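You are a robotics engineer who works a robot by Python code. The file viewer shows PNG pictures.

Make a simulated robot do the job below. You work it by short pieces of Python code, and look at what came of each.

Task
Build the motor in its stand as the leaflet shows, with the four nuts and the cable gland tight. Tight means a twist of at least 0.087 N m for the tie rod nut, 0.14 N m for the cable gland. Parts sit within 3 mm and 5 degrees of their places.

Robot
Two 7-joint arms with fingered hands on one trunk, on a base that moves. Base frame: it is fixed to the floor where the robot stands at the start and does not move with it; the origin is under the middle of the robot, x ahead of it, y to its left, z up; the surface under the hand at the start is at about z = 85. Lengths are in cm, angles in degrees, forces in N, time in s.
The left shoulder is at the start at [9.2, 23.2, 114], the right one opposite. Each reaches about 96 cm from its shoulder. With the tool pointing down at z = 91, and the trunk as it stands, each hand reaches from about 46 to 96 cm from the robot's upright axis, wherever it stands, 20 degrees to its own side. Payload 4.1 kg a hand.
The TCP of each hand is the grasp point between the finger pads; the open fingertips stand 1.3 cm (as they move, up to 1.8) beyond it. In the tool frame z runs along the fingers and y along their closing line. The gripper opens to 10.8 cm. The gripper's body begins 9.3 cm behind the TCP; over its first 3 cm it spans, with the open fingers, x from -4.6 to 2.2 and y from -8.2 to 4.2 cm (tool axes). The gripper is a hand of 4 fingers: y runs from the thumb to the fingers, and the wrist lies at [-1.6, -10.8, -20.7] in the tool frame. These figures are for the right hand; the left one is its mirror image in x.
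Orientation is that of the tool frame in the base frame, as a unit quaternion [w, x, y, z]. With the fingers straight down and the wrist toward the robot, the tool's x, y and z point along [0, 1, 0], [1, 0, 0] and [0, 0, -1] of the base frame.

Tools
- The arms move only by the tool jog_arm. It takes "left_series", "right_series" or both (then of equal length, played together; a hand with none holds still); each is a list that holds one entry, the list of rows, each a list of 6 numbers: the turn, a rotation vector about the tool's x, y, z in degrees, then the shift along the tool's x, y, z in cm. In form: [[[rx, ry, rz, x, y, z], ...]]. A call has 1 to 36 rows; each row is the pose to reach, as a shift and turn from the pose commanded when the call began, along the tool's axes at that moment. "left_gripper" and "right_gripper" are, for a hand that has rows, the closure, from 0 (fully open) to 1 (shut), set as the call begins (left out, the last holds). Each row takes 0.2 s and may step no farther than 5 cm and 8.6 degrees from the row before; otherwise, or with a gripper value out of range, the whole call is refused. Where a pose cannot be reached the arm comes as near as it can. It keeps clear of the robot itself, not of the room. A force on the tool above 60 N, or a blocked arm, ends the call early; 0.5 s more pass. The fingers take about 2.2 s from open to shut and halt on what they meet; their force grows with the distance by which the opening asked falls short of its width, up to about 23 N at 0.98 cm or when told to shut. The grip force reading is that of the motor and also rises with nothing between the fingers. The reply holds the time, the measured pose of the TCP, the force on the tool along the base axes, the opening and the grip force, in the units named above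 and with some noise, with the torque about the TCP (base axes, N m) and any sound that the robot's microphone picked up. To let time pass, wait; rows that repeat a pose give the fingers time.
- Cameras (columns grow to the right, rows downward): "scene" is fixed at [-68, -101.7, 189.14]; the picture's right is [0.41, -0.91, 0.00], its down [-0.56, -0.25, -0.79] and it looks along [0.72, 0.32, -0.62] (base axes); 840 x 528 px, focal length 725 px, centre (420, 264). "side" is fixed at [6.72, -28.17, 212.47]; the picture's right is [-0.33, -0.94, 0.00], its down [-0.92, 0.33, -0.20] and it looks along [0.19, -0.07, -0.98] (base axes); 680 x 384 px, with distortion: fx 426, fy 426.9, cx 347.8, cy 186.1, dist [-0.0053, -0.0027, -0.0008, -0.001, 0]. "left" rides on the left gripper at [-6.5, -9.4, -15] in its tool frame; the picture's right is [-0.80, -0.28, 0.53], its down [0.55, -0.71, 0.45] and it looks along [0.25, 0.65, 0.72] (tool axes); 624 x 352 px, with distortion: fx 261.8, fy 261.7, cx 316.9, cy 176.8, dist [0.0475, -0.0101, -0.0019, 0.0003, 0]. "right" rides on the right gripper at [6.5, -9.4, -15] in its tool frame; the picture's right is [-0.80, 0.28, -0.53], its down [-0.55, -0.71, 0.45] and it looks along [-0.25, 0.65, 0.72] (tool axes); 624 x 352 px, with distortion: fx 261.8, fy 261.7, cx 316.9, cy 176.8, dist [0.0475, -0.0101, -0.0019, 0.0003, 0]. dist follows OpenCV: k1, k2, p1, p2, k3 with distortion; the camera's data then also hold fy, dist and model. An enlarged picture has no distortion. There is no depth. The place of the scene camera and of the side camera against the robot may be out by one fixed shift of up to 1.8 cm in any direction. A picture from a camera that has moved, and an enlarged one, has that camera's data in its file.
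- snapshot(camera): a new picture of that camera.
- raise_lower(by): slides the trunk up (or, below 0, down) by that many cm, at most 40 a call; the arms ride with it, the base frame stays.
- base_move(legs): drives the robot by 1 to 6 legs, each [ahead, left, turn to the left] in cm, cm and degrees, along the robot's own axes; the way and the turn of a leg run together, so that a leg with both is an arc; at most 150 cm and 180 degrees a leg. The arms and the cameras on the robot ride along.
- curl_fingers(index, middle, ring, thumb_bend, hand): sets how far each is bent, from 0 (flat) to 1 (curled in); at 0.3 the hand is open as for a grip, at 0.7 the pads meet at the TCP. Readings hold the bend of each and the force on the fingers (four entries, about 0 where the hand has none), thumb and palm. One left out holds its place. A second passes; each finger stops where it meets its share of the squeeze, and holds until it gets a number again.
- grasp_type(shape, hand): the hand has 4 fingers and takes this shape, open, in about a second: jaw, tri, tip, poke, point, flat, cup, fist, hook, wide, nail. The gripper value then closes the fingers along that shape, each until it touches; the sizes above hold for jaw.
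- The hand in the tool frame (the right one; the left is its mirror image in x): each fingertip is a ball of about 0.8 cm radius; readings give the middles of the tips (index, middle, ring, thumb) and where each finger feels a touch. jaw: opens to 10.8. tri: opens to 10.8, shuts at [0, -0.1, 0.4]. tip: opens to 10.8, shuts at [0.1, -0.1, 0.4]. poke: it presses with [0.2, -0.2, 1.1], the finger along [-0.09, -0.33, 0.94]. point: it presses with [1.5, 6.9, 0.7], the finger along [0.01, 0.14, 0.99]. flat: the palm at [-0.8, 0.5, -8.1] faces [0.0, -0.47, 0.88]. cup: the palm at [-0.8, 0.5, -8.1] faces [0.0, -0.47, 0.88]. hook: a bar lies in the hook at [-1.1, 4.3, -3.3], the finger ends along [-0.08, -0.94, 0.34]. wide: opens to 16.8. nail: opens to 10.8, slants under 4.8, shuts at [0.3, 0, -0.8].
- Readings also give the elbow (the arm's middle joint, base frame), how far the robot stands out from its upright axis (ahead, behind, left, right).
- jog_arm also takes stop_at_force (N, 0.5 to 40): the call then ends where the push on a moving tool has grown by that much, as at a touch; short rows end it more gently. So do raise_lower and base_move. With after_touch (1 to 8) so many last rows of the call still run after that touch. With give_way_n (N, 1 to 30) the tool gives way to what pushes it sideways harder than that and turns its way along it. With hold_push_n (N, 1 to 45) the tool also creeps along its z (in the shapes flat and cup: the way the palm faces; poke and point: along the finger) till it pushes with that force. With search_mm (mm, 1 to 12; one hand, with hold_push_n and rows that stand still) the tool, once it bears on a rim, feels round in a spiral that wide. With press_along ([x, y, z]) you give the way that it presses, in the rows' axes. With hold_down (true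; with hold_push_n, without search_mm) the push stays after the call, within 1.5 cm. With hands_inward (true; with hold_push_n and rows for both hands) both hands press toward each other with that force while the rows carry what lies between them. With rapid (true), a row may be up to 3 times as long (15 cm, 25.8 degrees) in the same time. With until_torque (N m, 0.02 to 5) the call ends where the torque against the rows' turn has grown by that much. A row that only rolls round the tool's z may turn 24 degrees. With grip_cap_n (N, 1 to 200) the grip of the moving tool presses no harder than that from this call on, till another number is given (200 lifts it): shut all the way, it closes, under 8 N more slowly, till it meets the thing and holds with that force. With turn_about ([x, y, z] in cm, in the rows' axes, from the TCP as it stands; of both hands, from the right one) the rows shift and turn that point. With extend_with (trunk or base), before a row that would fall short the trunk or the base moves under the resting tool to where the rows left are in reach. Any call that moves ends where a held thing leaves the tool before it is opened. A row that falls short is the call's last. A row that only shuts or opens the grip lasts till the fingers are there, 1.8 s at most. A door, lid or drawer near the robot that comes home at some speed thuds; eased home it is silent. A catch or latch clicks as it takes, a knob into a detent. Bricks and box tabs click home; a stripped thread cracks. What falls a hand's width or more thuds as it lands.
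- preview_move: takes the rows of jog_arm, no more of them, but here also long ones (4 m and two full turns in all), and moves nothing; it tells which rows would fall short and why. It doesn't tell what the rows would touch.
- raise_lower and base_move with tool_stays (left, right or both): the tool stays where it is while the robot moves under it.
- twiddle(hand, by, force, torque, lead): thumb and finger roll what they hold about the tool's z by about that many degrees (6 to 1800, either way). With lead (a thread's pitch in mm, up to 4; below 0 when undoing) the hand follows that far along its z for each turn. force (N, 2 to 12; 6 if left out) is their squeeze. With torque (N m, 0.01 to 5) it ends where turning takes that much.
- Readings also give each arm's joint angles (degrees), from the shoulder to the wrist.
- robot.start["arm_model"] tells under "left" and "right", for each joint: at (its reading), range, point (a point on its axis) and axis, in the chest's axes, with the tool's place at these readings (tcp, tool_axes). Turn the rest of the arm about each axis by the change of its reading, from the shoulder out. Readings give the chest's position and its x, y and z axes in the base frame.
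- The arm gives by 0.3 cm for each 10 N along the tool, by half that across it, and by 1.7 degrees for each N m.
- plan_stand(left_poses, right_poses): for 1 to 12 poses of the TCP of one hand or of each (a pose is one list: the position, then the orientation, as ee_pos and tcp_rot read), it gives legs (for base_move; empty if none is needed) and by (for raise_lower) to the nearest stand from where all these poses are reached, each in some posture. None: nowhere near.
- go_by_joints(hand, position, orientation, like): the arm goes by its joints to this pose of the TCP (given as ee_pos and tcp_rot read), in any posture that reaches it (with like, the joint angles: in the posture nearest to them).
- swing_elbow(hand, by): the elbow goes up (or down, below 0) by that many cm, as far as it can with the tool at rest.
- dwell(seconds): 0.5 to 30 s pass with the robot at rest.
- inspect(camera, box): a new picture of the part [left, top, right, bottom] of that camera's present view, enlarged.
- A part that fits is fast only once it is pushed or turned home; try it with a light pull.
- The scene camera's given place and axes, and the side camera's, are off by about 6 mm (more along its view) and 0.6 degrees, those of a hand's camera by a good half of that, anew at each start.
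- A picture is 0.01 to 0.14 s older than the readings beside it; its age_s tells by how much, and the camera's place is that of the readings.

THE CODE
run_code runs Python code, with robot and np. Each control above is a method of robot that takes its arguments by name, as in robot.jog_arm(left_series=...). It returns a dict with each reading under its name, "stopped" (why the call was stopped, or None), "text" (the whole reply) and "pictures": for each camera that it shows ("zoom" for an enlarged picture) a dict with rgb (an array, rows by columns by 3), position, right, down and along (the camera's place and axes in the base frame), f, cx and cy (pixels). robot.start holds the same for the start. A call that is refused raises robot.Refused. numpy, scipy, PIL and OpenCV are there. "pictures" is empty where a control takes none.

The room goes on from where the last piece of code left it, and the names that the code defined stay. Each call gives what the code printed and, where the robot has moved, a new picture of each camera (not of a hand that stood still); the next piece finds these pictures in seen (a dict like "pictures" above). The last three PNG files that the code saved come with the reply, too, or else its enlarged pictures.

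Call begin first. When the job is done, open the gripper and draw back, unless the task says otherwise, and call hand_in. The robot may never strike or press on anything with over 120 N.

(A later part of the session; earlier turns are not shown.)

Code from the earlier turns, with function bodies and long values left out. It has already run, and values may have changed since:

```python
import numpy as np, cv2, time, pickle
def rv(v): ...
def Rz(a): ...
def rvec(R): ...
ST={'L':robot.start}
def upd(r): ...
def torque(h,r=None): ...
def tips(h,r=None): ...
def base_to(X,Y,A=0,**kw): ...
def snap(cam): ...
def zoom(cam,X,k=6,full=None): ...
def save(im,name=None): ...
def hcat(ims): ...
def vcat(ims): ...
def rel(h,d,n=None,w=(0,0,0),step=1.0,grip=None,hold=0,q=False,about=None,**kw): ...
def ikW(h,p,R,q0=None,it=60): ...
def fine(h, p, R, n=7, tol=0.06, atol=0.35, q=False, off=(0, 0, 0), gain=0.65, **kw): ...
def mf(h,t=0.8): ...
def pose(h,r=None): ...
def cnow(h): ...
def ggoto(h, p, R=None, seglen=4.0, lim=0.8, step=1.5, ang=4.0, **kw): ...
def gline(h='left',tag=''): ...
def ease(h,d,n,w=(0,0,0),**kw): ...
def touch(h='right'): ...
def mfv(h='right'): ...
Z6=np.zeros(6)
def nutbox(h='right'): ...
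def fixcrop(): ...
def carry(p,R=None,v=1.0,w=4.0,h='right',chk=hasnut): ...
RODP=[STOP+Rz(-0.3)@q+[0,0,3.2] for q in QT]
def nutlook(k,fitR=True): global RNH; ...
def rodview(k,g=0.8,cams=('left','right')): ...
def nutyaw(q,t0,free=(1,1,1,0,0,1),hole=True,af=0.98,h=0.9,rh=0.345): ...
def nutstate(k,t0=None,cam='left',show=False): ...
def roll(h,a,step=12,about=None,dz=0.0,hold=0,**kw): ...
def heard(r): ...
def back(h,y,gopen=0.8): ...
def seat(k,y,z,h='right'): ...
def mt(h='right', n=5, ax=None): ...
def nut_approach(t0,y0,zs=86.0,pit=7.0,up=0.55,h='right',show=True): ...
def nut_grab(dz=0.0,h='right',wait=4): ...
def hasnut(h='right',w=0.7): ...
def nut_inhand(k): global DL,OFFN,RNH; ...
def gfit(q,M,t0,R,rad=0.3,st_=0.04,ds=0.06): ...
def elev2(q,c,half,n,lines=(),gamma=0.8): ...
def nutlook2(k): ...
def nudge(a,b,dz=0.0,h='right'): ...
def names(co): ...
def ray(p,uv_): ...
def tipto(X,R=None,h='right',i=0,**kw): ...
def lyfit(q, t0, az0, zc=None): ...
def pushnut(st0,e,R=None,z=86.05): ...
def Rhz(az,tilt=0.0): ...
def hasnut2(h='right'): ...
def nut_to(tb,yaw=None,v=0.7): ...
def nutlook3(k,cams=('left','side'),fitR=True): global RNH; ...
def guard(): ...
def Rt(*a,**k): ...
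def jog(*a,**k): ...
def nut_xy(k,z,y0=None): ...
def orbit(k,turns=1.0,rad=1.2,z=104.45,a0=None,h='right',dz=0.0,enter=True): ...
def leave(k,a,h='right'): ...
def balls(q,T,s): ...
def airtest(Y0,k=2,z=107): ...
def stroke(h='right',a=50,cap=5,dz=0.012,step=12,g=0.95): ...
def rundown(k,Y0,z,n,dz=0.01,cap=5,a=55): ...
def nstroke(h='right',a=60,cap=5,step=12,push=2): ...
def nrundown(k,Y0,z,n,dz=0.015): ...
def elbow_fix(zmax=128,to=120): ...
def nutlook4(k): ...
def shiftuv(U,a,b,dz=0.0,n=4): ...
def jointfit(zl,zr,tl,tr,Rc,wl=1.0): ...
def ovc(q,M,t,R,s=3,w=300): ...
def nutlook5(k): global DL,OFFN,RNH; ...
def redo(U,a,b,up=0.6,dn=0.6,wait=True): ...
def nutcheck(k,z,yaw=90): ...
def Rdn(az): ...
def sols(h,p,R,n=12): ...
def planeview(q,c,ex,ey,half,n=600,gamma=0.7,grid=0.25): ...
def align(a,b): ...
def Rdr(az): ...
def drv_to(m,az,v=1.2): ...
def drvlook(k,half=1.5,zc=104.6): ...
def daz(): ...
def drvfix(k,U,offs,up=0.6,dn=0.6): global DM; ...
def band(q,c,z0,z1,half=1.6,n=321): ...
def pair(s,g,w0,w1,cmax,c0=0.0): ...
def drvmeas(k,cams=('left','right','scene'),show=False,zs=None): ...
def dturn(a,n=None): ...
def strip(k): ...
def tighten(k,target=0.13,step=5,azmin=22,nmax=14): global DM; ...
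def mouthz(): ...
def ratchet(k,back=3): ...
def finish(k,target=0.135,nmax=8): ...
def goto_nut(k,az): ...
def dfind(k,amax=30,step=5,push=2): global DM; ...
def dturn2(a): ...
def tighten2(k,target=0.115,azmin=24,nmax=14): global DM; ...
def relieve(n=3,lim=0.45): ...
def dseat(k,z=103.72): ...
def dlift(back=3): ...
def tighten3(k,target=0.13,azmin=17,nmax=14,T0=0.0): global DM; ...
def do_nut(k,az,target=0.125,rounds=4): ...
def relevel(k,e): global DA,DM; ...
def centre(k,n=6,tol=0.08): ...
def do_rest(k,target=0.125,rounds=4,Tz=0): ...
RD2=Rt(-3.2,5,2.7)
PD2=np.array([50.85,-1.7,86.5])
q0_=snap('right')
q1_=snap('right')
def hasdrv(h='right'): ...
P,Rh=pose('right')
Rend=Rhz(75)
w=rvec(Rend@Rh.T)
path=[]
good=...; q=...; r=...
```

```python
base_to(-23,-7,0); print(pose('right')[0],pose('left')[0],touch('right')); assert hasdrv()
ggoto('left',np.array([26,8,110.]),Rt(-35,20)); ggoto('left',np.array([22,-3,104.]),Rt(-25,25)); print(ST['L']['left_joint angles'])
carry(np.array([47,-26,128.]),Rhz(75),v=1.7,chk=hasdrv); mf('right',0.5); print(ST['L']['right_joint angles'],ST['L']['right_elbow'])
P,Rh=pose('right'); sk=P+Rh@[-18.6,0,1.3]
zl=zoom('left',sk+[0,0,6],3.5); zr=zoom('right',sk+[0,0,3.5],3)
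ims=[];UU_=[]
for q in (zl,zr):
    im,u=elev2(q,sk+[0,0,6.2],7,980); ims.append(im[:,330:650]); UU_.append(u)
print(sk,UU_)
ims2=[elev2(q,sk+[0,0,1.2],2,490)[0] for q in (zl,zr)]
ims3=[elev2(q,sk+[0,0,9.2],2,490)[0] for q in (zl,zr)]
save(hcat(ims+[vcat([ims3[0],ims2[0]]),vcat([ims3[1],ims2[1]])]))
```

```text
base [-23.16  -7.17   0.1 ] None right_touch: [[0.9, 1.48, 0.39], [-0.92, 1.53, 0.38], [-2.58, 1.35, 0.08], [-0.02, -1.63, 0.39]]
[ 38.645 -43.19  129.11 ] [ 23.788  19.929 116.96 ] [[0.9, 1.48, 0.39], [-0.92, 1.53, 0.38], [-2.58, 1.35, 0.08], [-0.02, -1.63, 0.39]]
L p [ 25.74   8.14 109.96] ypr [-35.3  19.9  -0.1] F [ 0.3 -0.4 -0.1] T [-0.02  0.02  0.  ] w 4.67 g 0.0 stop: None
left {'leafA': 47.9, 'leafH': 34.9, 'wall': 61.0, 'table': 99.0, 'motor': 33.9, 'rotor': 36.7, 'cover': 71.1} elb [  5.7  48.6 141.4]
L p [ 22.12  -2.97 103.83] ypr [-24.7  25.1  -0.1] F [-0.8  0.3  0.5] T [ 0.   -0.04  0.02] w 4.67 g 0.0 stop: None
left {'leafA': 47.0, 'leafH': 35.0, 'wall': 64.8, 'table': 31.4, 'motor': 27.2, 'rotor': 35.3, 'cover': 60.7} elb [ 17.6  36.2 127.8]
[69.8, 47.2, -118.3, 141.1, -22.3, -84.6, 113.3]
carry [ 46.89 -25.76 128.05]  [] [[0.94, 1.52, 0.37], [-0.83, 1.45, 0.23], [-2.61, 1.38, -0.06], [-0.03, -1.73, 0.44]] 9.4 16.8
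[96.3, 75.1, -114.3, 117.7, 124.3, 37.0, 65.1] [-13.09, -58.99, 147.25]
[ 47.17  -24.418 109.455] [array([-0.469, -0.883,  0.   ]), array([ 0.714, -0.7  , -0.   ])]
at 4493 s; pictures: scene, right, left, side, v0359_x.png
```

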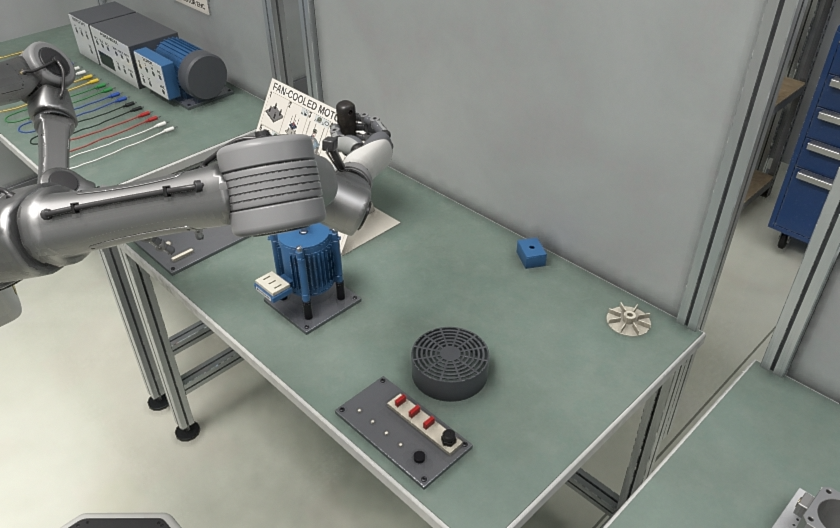

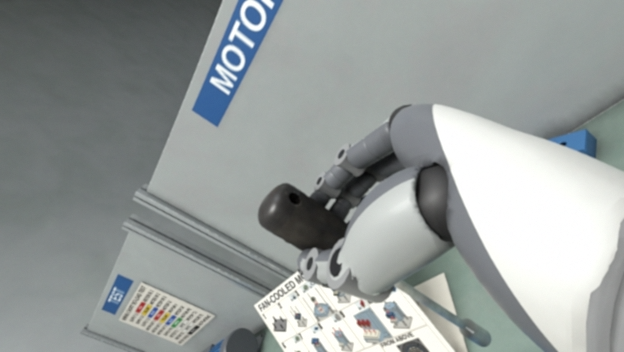

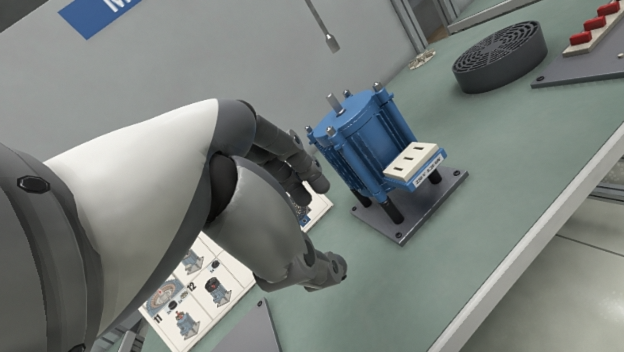

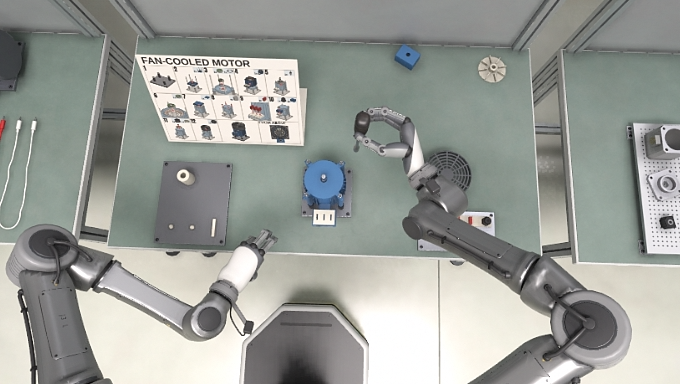

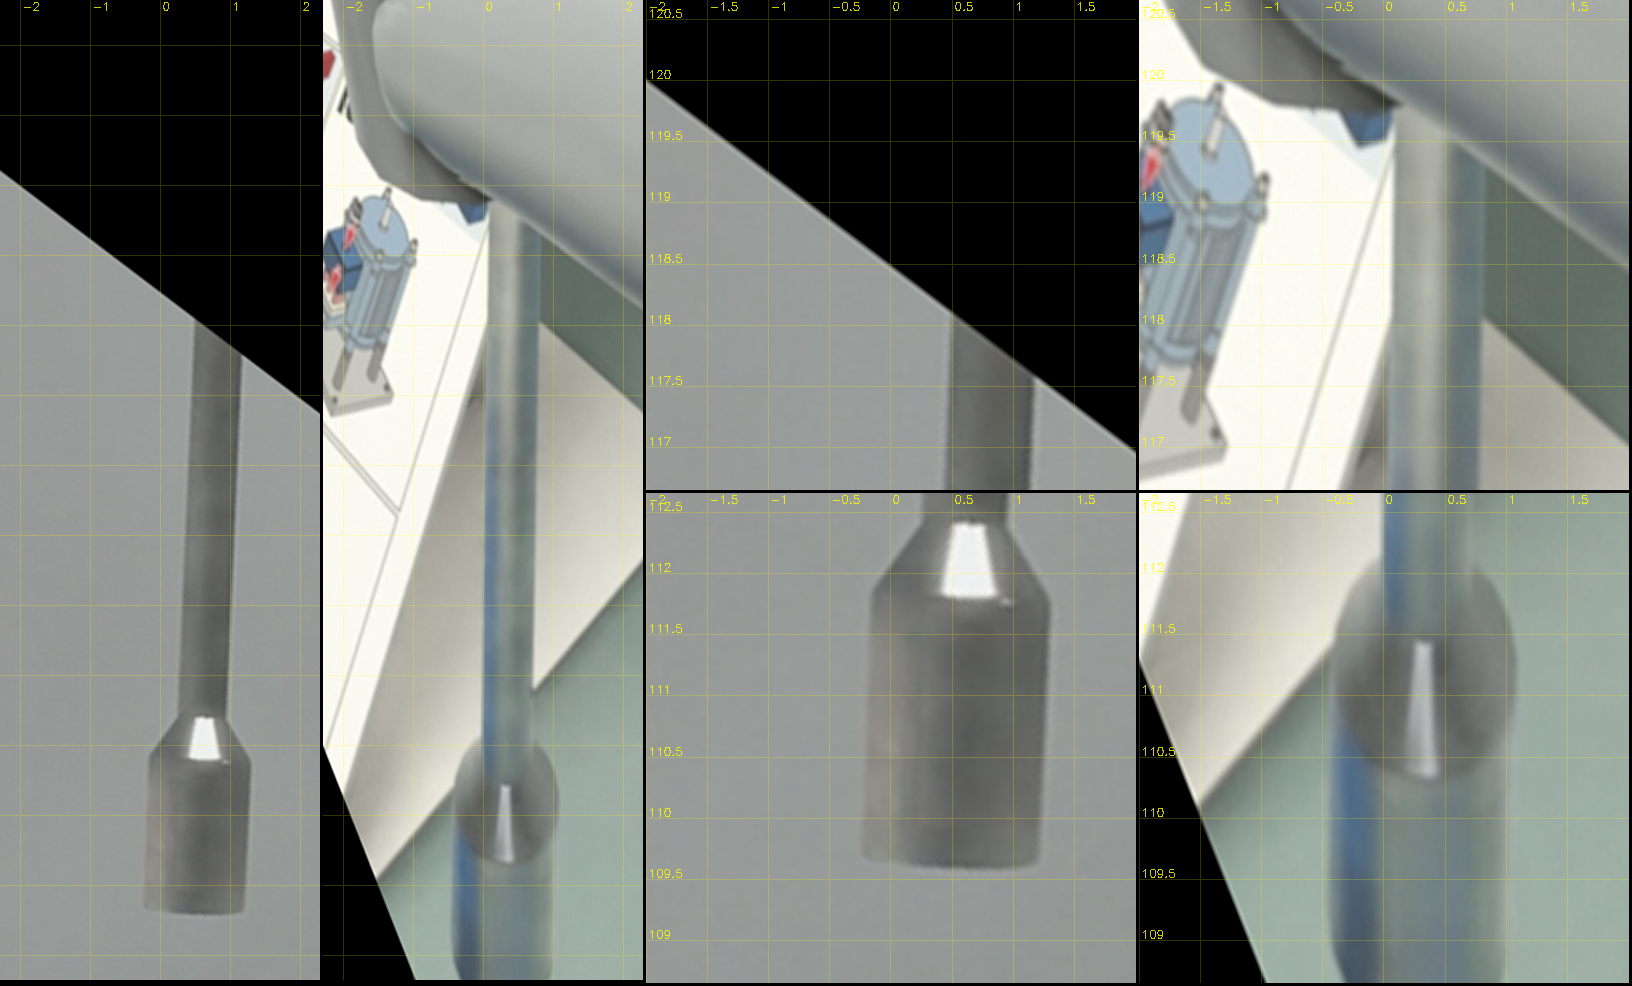

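```python
DM=Rh.T@(sk+[-0.10,-0.50,0.2]-P); PIV=np.array([0,-0.1,0.25]); DA=(PIV-DM)/np.linalg.norm(PIV-DM); print(DM,DA)
def Rdr(az): return Rhz(az)@align(DA,np.array([1.,0,0]))
def drv_to(m,az,v=1.2):
    R=Rdr(az); return carry(np.array(m,float)-R@DM,R,v=v,chk=hasdrv)
r=robot.swing_elbow(hand='right',by=-18); upd(r); print(r['right_joint angles'],r['right_elbow'])
Rv=Rhz(75)@Rz(62); pv=np.array([49,-25,121.])
r=ikW('right',pv,Rv,np.array(ST['L']['right_joint angles'],float)); print(np.round(r[0]),r[1],r[2],np.round(r[3][3]))
carry(np.array([49,-25,127.]),Rhz(75)@Rz(35),v=1.5,chk=hasdrv)
carry(pv,Rv,v=1.5,chk=hasdrv); mf('right',0.5)
P,Rh=pose('right'); m=P+Rh@DM; zl=zoom('left',m,6); print(m)
ax=Rh@DA; ez=Rh[:,2]-ax*(Rh[:,2]@ax); ez/=np.linalg.norm(ez); ey=np.cross(ax,ez)
a=planeview(zl,m,ez,ey,1.5,600)
q=zoom('left',RODP[0],6); b,u=elev2(q,RODP[0]+[0,0,-0.6],1.2,600); print('cam az',np.degrees(np.arctan2(u[1],u[0]))-90)
save(hcat([a,b]))
```

```text
[-18.398   0.03    0.792] [ 1.    -0.007 -0.029]
[64.6, 77.7, -67.8, 114.9, 146.5, 15.9, 34.1] [-17.8, -61.53, 136.93]
[ 78.  73. -84. 106. 113. -18. 124.] 9.692333183341783e-14 37.634235798606724 [ 10. -61. 140.]
carry [ 49.08 -25.12 126.95]  [] [[0.84, 1.53, 0.37], [-0.89, 1.49, 0.3], [-2.59, 1.39, 0.01], [-0.12, -1.7, 0.39]] 9.0 16.3
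carry [ 48.89 -24.97 121.06]  [] [[0.81, 1.45, 0.4], [-0.9, 1.45, 0.27], [-2.57, 1.34, 0.09], [-0.18, -1.77, 0.36]] 9.2 16.6
[ 33.404 -20.021 112.404]
cam az -194.42591095676278
at 4502 s; pictures: scene, right, side, v0360_x.png
```

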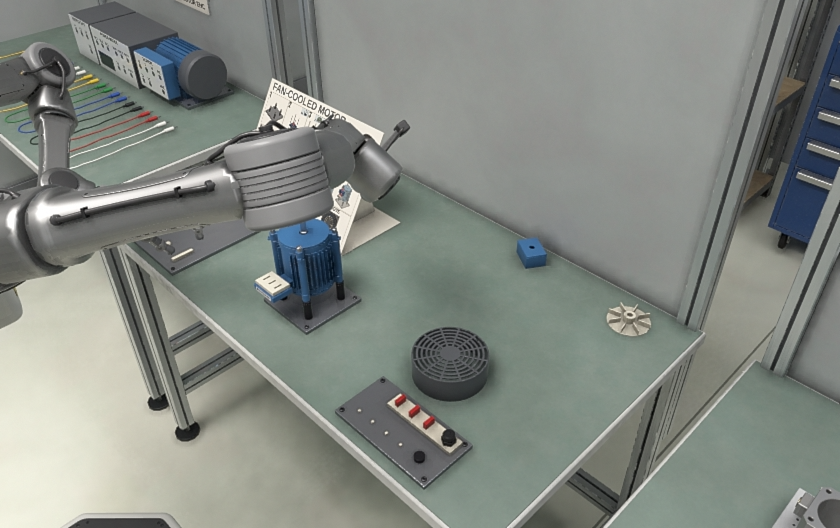

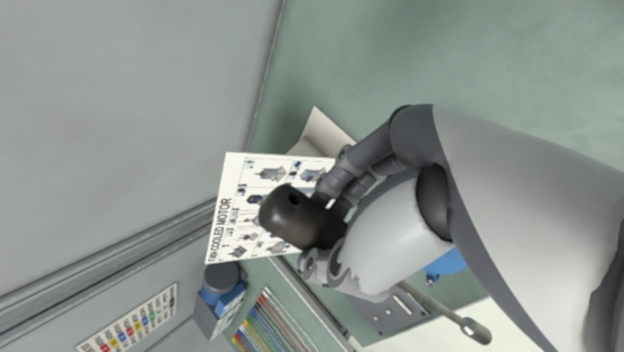

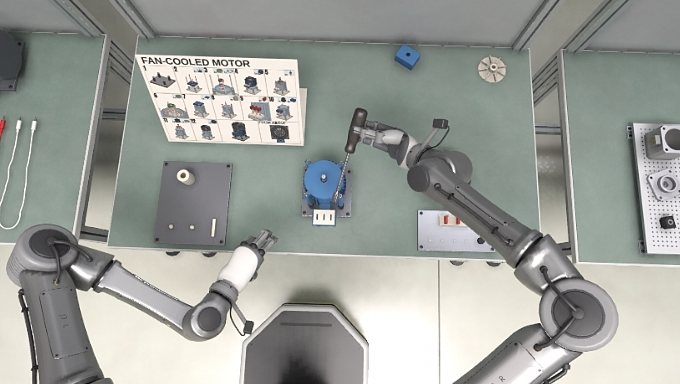

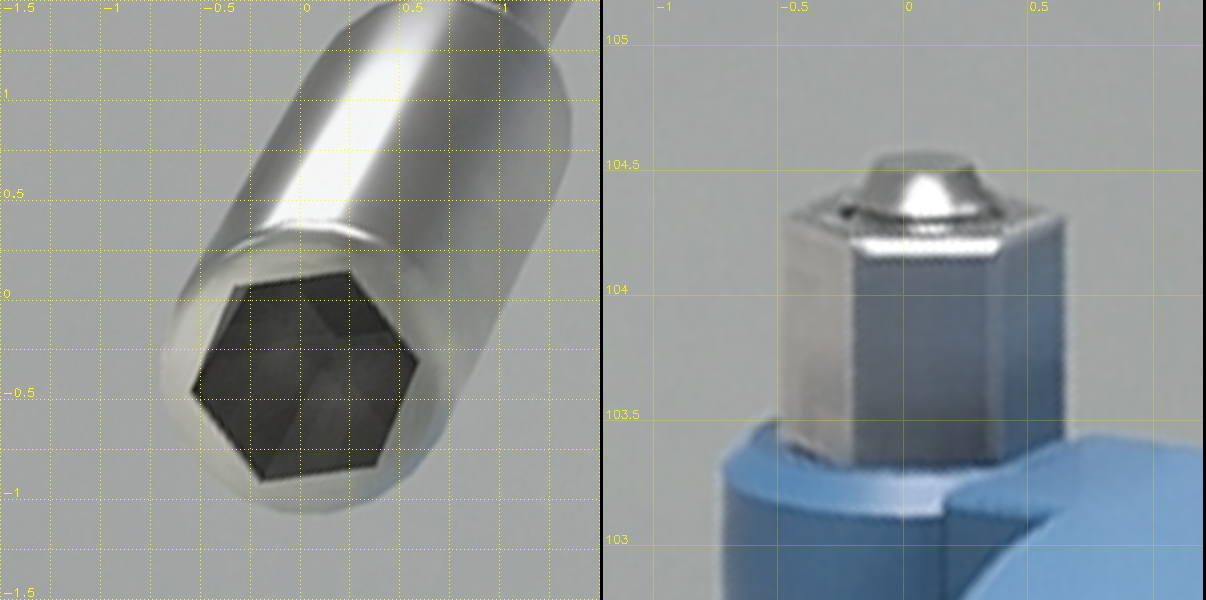

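```python
carry(np.array([48,-24,128.]),Rhz(72)@Rz(30),v=1.5,chk=hasdrv)
drv_to([47,-20,109.5],68.5); drv_to(np.r_[RODP[0][:2],108],68.5); drv_to(np.r_[RODP[0][:2],106],68.5)
ease('right',[0,0,105.1-mouthz()],4,ok=True); mf('right',0.5)
print(ST['L']['right_joint angles'],ST['L']['right_elbow']); cnow('right')
for az in (100,85,55,40,25):
    r=ikW('right',np.r_[RODP[0][:2],122.],Rdr(az),np.array(ST['L']['right_joint angles'],float)); print(az,np.round(r[0]),round(r[1],2),round(r[2]))
c=np.r_[RODP[0][:2],104.2]; ims=[]
for cam in ('left','right','scene'):
    q=zoom(cam,c+([0,0,1.2] if cam=='right' else 0),6); im,u=elev2(q,c,2.2,600); ims.append(im); print(u)
save(hcat(ims)); print(pose('right')[0]+pose('right')[1]@DM)
```

```text
carry [ 48.12 -24.02 128.01]  [] [[0.89, 1.5, 0.42], [-0.9, 1.46, 0.28], [-2.59, 1.37, 0.02], [-0.13, -1.64, 0.4]] 8.9 15.7
carry [ 46.83 -20.19 127.86]  [] [[0.84, 1.46, 0.39], [-0.91, 1.49, 0.27], [-2.57, 1.44, -0.05], [-0.02, -1.62, 0.41]] 9.2 16.1
carry [ 45.27 -12.68 126.4 ]  [] [[0.87, 1.56, 0.38], [-0.89, 1.51, 0.29], [-2.62, 1.39, 0.02], [-0.08, -1.72, 0.39]] 8.8 15.5
carry [ 45.32 -12.82 124.45]  [] [[0.91, 1.48, 0.4], [-0.97, 1.54, 0.39], [-2.62, 1.4, 0.05], [-0.14, -1.7, 0.33]] 8.9 15.8
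[106.6, 51.3, -124.0, 121.4, 153.0, 61.9, 51.0] [0.44, -49.93, 149.98]
right {'leafA': 37.0, 'leafH': 24.0, 'wall': 41.5, 'table': 28.2, 'motor': 12.2, 'rotor': 54.0, 'cover': 34.0} elb [ 18.3 -46.5 150. ]
100 [ 70.  61. -88. 104.  72.  21.  98.] 0.0 40
85 [ 82.  62. -96. 114. 130.  31.  50.] 0.0 30
55 [ 83.  55. -93. 123. 164.  68.  20.] 2.48 0
40 [ 34.  29. -30. 124. 164.  69. -41.] 0.0 0
25 [ 28.   9. -25. 123. 143.  75. -53.] 0.0 21
[-0.251 -0.968  0.   ]
[ 0.6 -0.8 -0. ]
[ 0.827 -0.562 -0.   ]
[ 45.252 -12.529 105.006]
at 4513 s; pictures: scene, right, side, v0361_x.png
```

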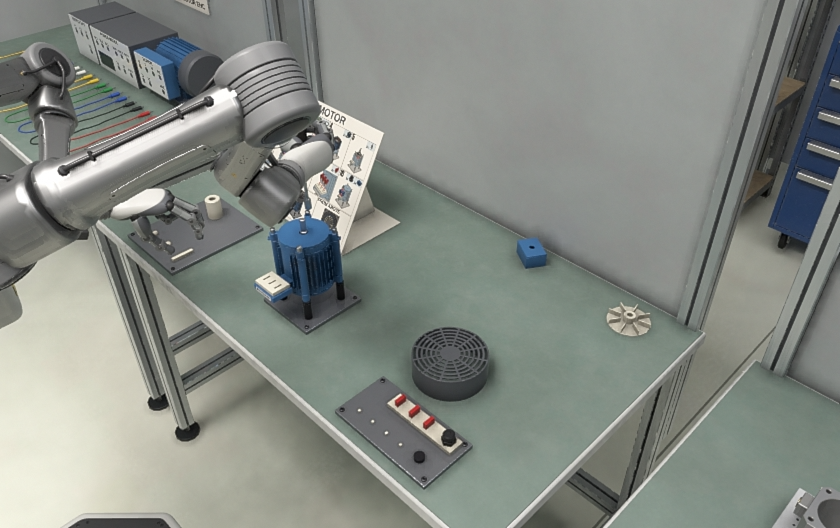

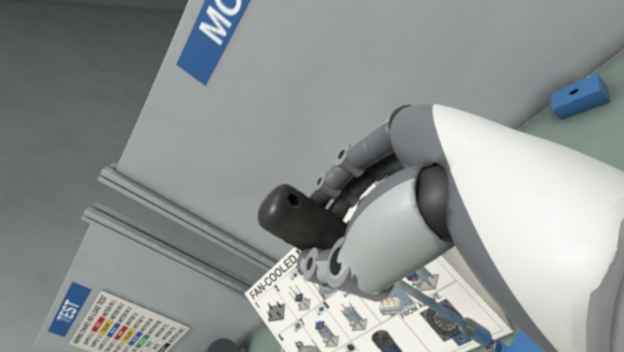

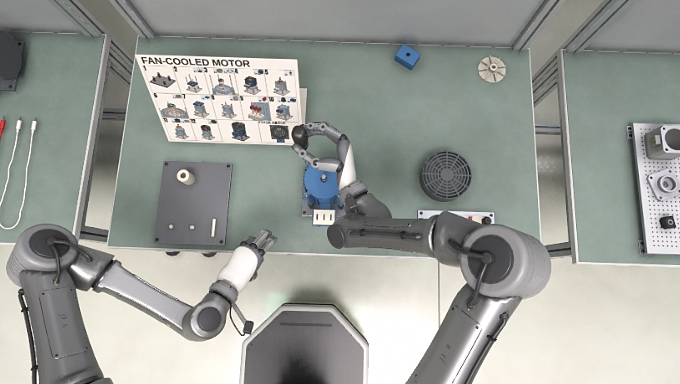

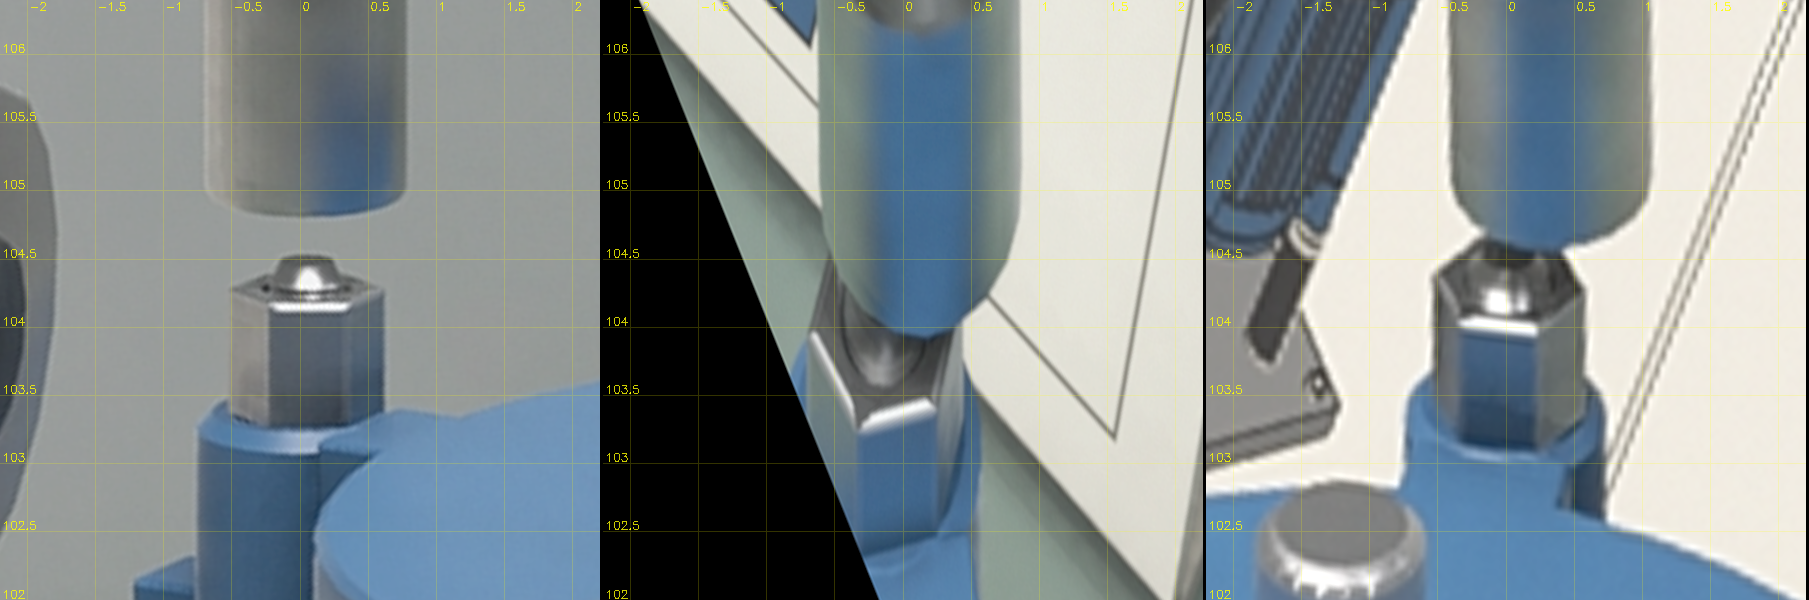

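```python
q=np.array(ST['L']['right_joint angles'],float)
for az in (85,100,115,128):
    r=ikW('right',np.r_[RODP[0][:2],122.],Rdr(az),q); q=r[0]; print(az,np.round(r[0]),round(r[1],2),round(r[2]),np.round(r[3][3]))
def drvmeas(k,cams=('left','right','scene'),show=False,zs=None):
    P,Rh=pose('right'); m=P+Rh@DM; c=np.r_[RODP[k][:2],104.6]; U=[];o=[];ims=[]; info=[]
    for cam in cams:
        q=zoom(cam,c+([0,0,0.7] if cam=='right' else 0),6); zb=(103.55,103.85) if cam=='right' else (103.65,103.95)
        s,g,u=band(q,c,m[2]+0.3,m[2]+1.1); a=pair(s,g,1.41,1.56,0.7)
        s,g,u=band(q,c,*zb); b=pair(s,g,0.98,1.18,0.25)
        U.append(u[:2]); o.append(a[0]-b[0]); info.append(np.round([a[0],a[1],b[0],b[1]],2).tolist())
        if show:
            L=[(np.r_[c[:2],z0]+(x+sg*w/2)*u,np.r_[c[:2],z1]+(x+sg*w/2)*u,(255,0,0)) for (x,w,_),z0,z1 in ((a,m[2]+0.3,m[2]+1.1),(b,*zb)) for sg in (-1,1)]
            ims.append(elev2(q,c-[0,0,0.2],1.7,500,L)[0])
    U=np.array(U); o=np.array(o); e=np.linalg.lstsq(U,o,rcond=None)[0]
    print('e',np.round(e,2),'res',np.round(o-U@e,2),'hand e',np.round(m[:2]-RODP[k][:2],2),'z %.2f az %.1f'%(m[2],daz()),info)
    if show: save(hcat(ims))
    return e,np.abs(o-U@e).max()
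if r[1]<0.1 and r[2]>8:
    e,res=drvmeas(0); P,Rh=pose('right'); DM=DM+Rh.T@np.r_[RODP[0][:2]+e-(P+Rh@DM)[:2],0]; DA=(PIV-DM)/np.linalg.norm(PIV-DM)
    drv_to(np.r_[RODP[0][:2],106],98); drv_to(np.r_[RODP[0][:2],106],128.5); ease('right',[0,0,104.95-mouthz()],4,ok=True); mf('right',0.5)
    print(ST['L']['right_joint angles']); drvmeas(0,show=True)
```

```text
85 [ 82.  62. -96. 114. 130.  31.  50.] 0.0 30 [ 15. -55. 139.]
100 [ 65.  60. -81. 104.  65.  18. 103.] 0.0 40 [ 14. -57. 131.]
115 [  76.   55. -100.   85.   40.   43.  131.] 0.0 41 [ 17. -53. 134.]
128 [  79.   47. -106.   68.   32.   64.  142.] 0.0 30 [ 20. -48. 134.]
e [ 0.29 -0.05] res [ 0.01 -0.04  0.03] hand e [ 0.01 -0.04] z 105.01 az 68.6 [[0.04, 1.49, 0.06, 1.12], [0.12, 1.48, -0.06, 1.1], [0.32, 1.49, 0.02, 1.13]]
carry [ 45.49 -12.78 124.6 ]  [] [[0.88, 1.47, 0.38], [-0.89, 1.55, 0.48], [-2.66, 1.46, 0.01], [-0.09, -1.8, 0.44]] 9.3 16.4
carry [ 45.42 -12.58 124.27]  [] [[0.85, 1.46, 0.42], [-0.93, 1.57, 0.22], [-2.63, 1.43, 0.08], [-0.11, -1.68, 0.35]] 10.0 16.1
[91.1, 45.0, -125.7, 71.7, 49.0, 68.5, 134.4]
e [-0.27  0.14] res [ 0.03  0.04 -0.04] hand e [-0.14 -0.08] z 104.93 az 128.5 [[0.01, 1.51, 0.06, 1.13], [-0.42, 1.48, -0.21, 1.05], [-0.31, 1.54, 0.02, 1.13]]
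at 4521 s; pictures: scene, right, side, v0362_x.png
```

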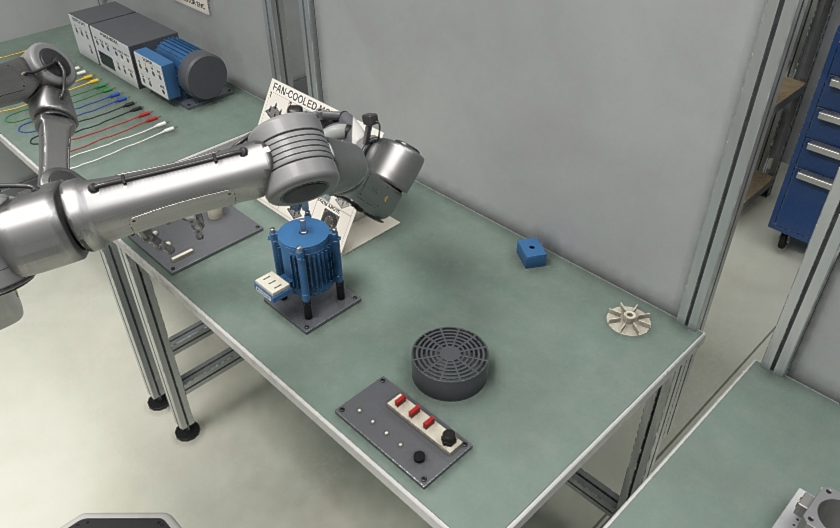

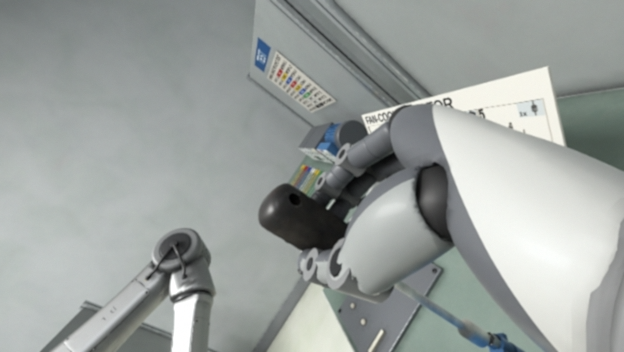

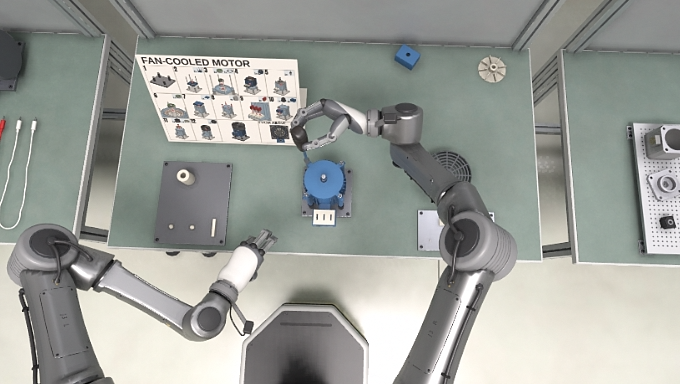

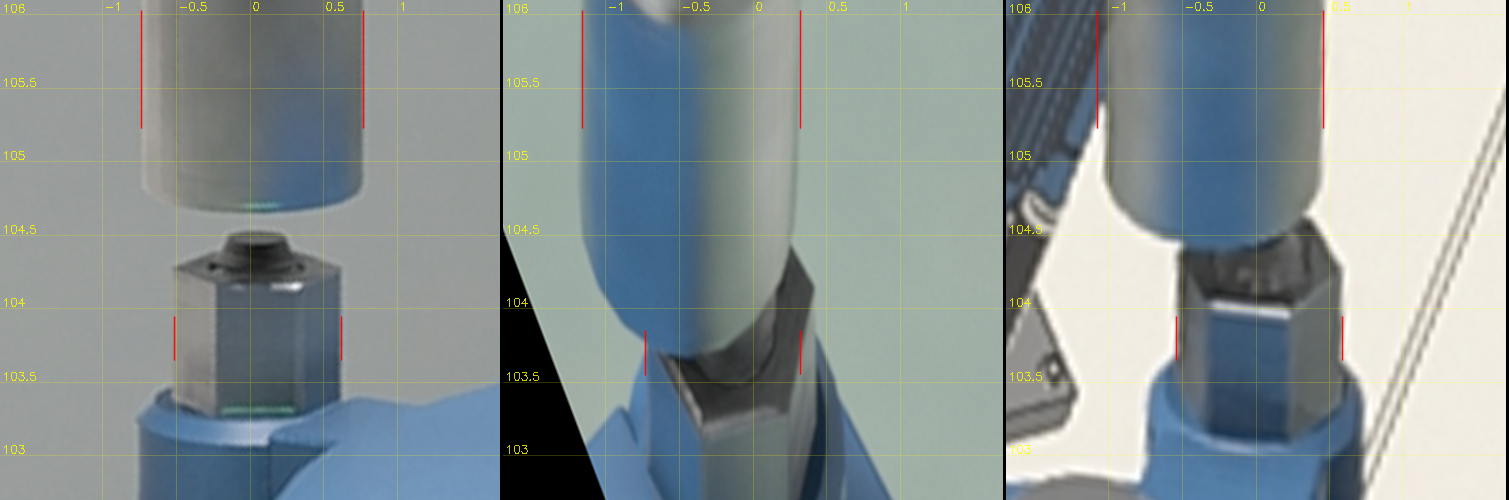

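```python
def chkg():
    if not hasdrv(): raise RuntimeError('grip changed %s %s'%(touch('right'),ST['L']['right_finger forces']))
def centre(k,n=6,tol=0.07):
    for it in range(n+1):
        chkg(); e,res=drvmeas(k,cams=('left','scene'))
        if np.linalg.norm(e)>0.7: return False
        if np.linalg.norm(e)<tol: return True
        if it==n: return np.linalg.norm(e)<0.11
        ease('right',np.r_[-0.6*e,0],3,ok=True); mf('right',0.5)
_dturn2=dturn2
def dturn2(a):
    r=_dturn2(a); chkg(); return r
ok=centre(0) and dseat(0,103.68); print(ok)
if ok: res0=tighten3(0,azmin=66); print(res0,touch('right'),ST['L']['right_joint angles'])
else: drvmeas(0,show=True)
```

```text
e [-0.32  0.12] res [ 0. -0.] hand e [-0.14 -0.08] z 104.93 az 128.5 [[0.01, 1.51, 0.06, 1.13], [-0.31, 1.54, 0.02, 1.13]]
e [-0.04 -0.07] res [0. 0.] hand e [ 0.13 -0.21] z 104.99 az 128.5 [[0.13, 1.5, 0.06, 1.13], [0.03, 1.48, 0.02, 1.13]]
e [-0.01  0.02] res [-0. -0.] hand e [ 0.13 -0.03] z 105.09 az 128.5 [[0.03, 1.49, 0.06, 1.13], [-0.0, 1.48, 0.02, 1.13]]
R p [ 45.63 -12.56 122.76] ypr [38.4 -1.3 88.1] F [ 0.6 -0.5  1.1] T [0.02 0.01 0.01] w 2.56 g 17.5 stop: stopped in row 6 (right hand): the force on the tool changed by as much as was asked; the commanded pose now lies on the row's line, as far along as the tool got
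    right_touch: [[0.93, 1.52, 0.39], [-0.85, 1.47, 0.28], [-2.6, 1.27, -0.12], [-0.05, -1.65, 0.3]] | stopped in row 6 (right hand): the force on the tool changed by as much as was asked; the commanded pose now lies on the row's line, as far along as the tool got
seat z 104.34 [0.  0.3 1.1] stopped in row 6 (right hand): the force on the tool changed by as much as was asked; the commanded pose now lies on the row's line, as far along as the tool got
False
e [ 0.04 -0.01] res [ 0.04  0.06 -0.06] hand e [0.1  0.06] z 104.34 az 128.4 [[0.1, 1.5, 0.06, 1.13], [-0.15, 1.48, -0.25, 1.12], [0.0, 1.47, 0.02, 1.13]]
at 4526 s; pictures: scene, right, side, v0363_x.png
```

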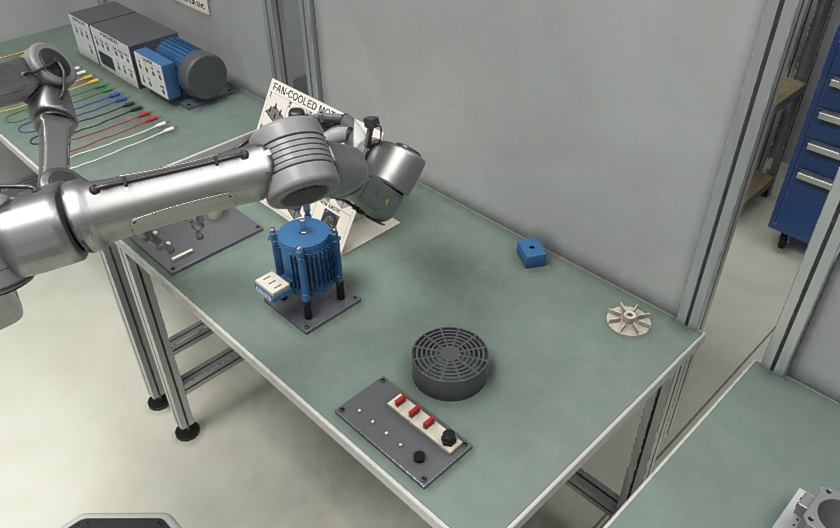

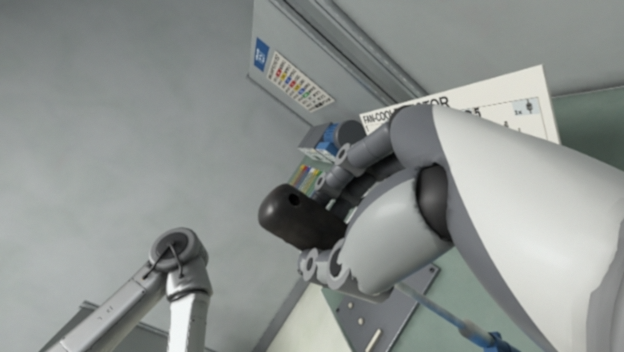

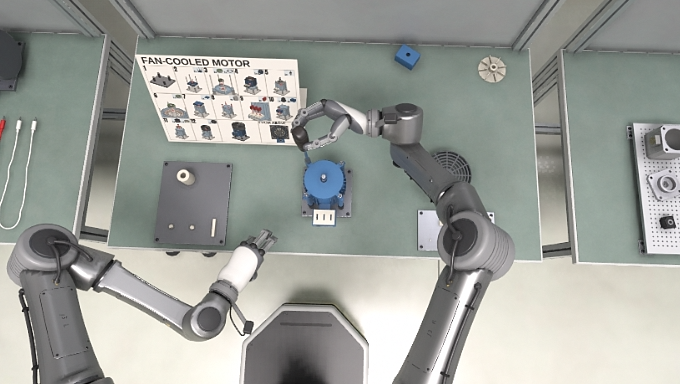

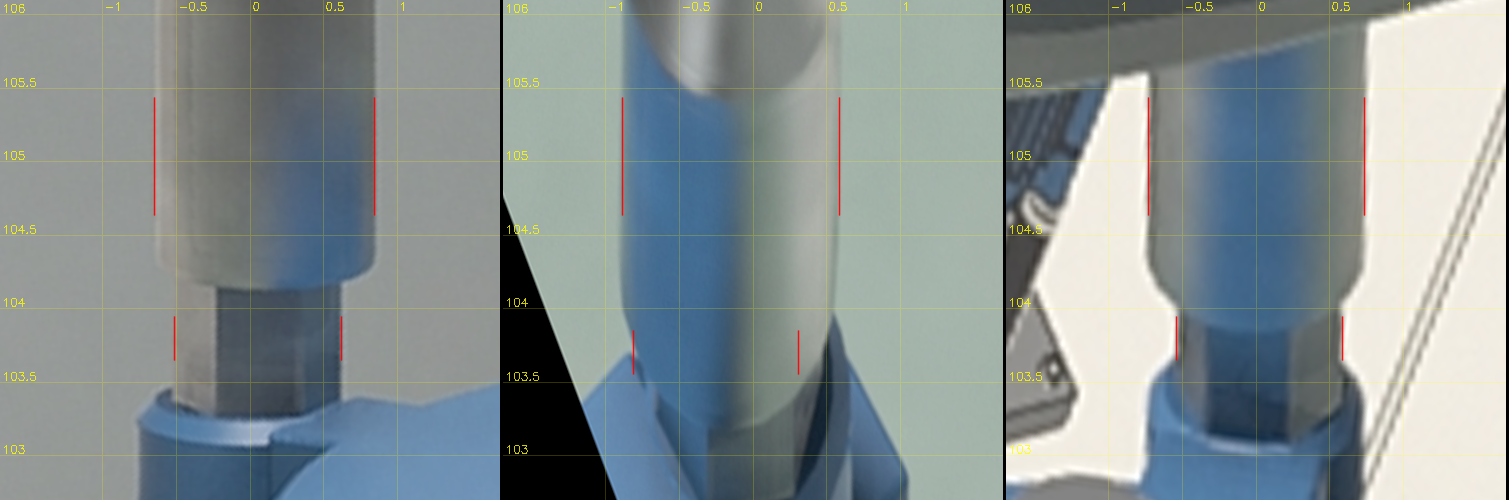

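```python
ok=dfind(0,amax=15); chkg(); print(ok, mouthz())
if mouthz()<104.15 and dseat(0,103.68):
    res0=tighten3(0,azmin=66); print(res0,touch('right'),ST['L']['right_joint angles'])
else: drvmeas(0,show=True)
```

```text
az 123.3 z 104.46 [-0.3  0.2  0. ] [ 0.05 -0.   -0.01] 2.61 
az 118.6 z 104.44 [-0.   0.3  0.4] [ 0.02 -0.   -0.01] 2.6 
az 113.3 z 104.38 [ 0.2 -0.3  1. ] [-0.02 -0.01  0.01] 2.54 
False 104.38424882002842
e [ 0.31 -0.25] res [-0.14 -0.31  0.32] hand e [ 0.   -0.08] z 104.38 az 113.3 [[0.06, 1.49, 0.04, 1.13], [-0.12, 1.41, -0.15, 1.17], [0.54, 1.43, -0.18, 1.06]]
at 4532 s; pictures: scene, right, side, v0364_x.png
```

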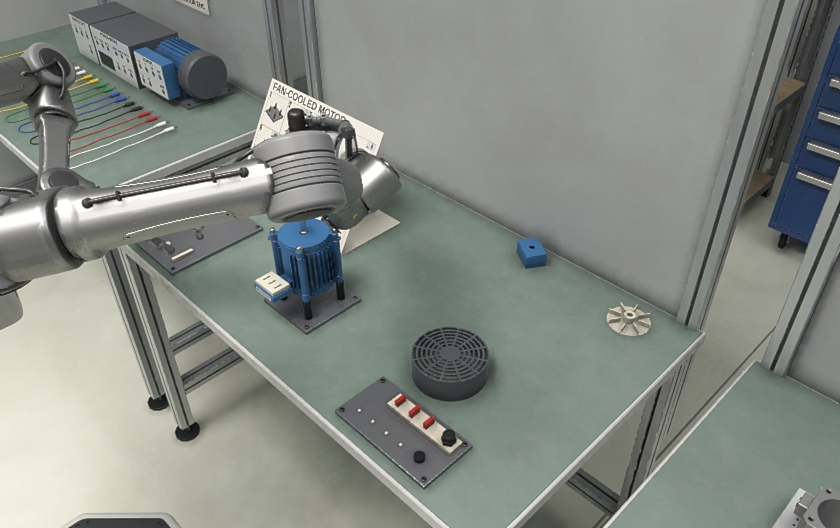

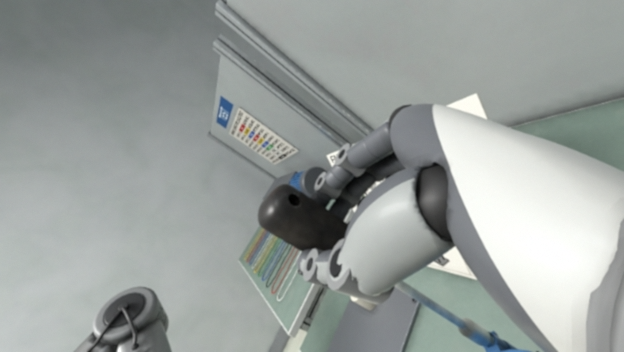

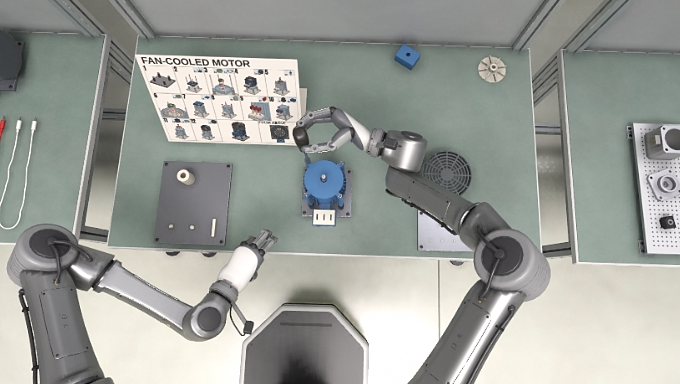

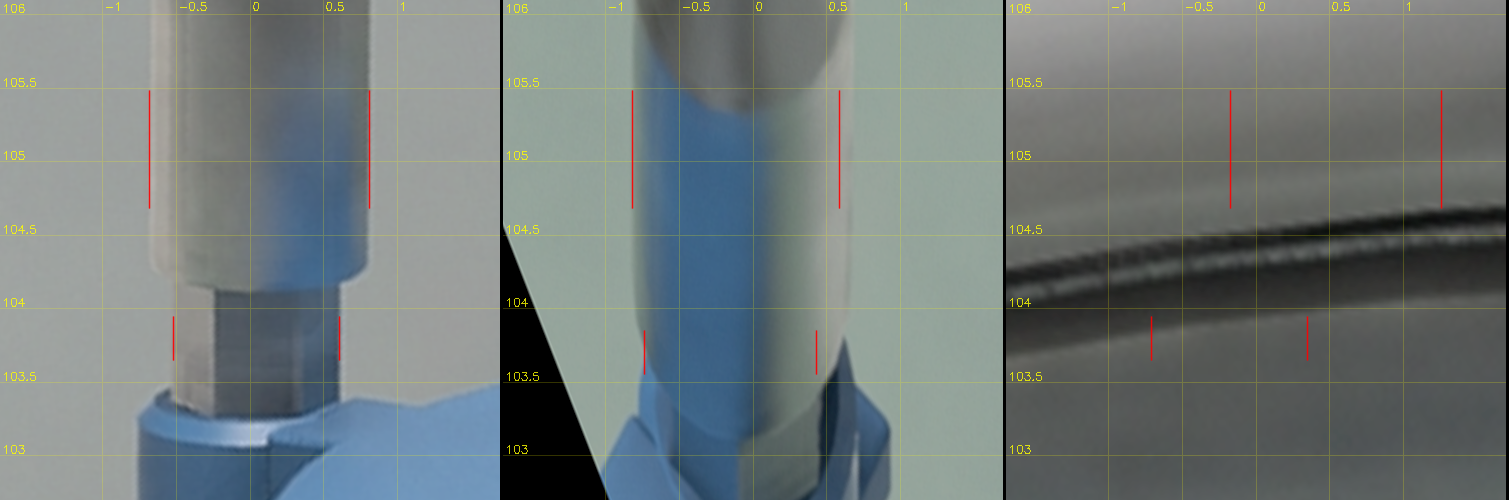

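```python
ease('right',[0,0,1.0],3,ok=True); dturn(-24,n=6); chkg(); ease('right',[0,0,104.85-mouthz()],3,ok=True); mf('right',0.5); print(ST['L']['right_joint angles'])
e,res=drvmeas(0,show=True)
```

```text
[88.1, 38.2, -126.0, 56.0, 43.5, 81.6, 141.7]
e [ 0.27 -0.32] res [-0. -0.  0.] hand e [ 0.05 -0.02] z 104.77 az 137.3 [[0.3, 1.48, 0.06, 1.12], [0.15, 1.53, -0.03, 1.11], [0.43, 1.48, 0.02, 1.12]]
at 4536 s; pictures: scene, right, side, v0365_x.png
```

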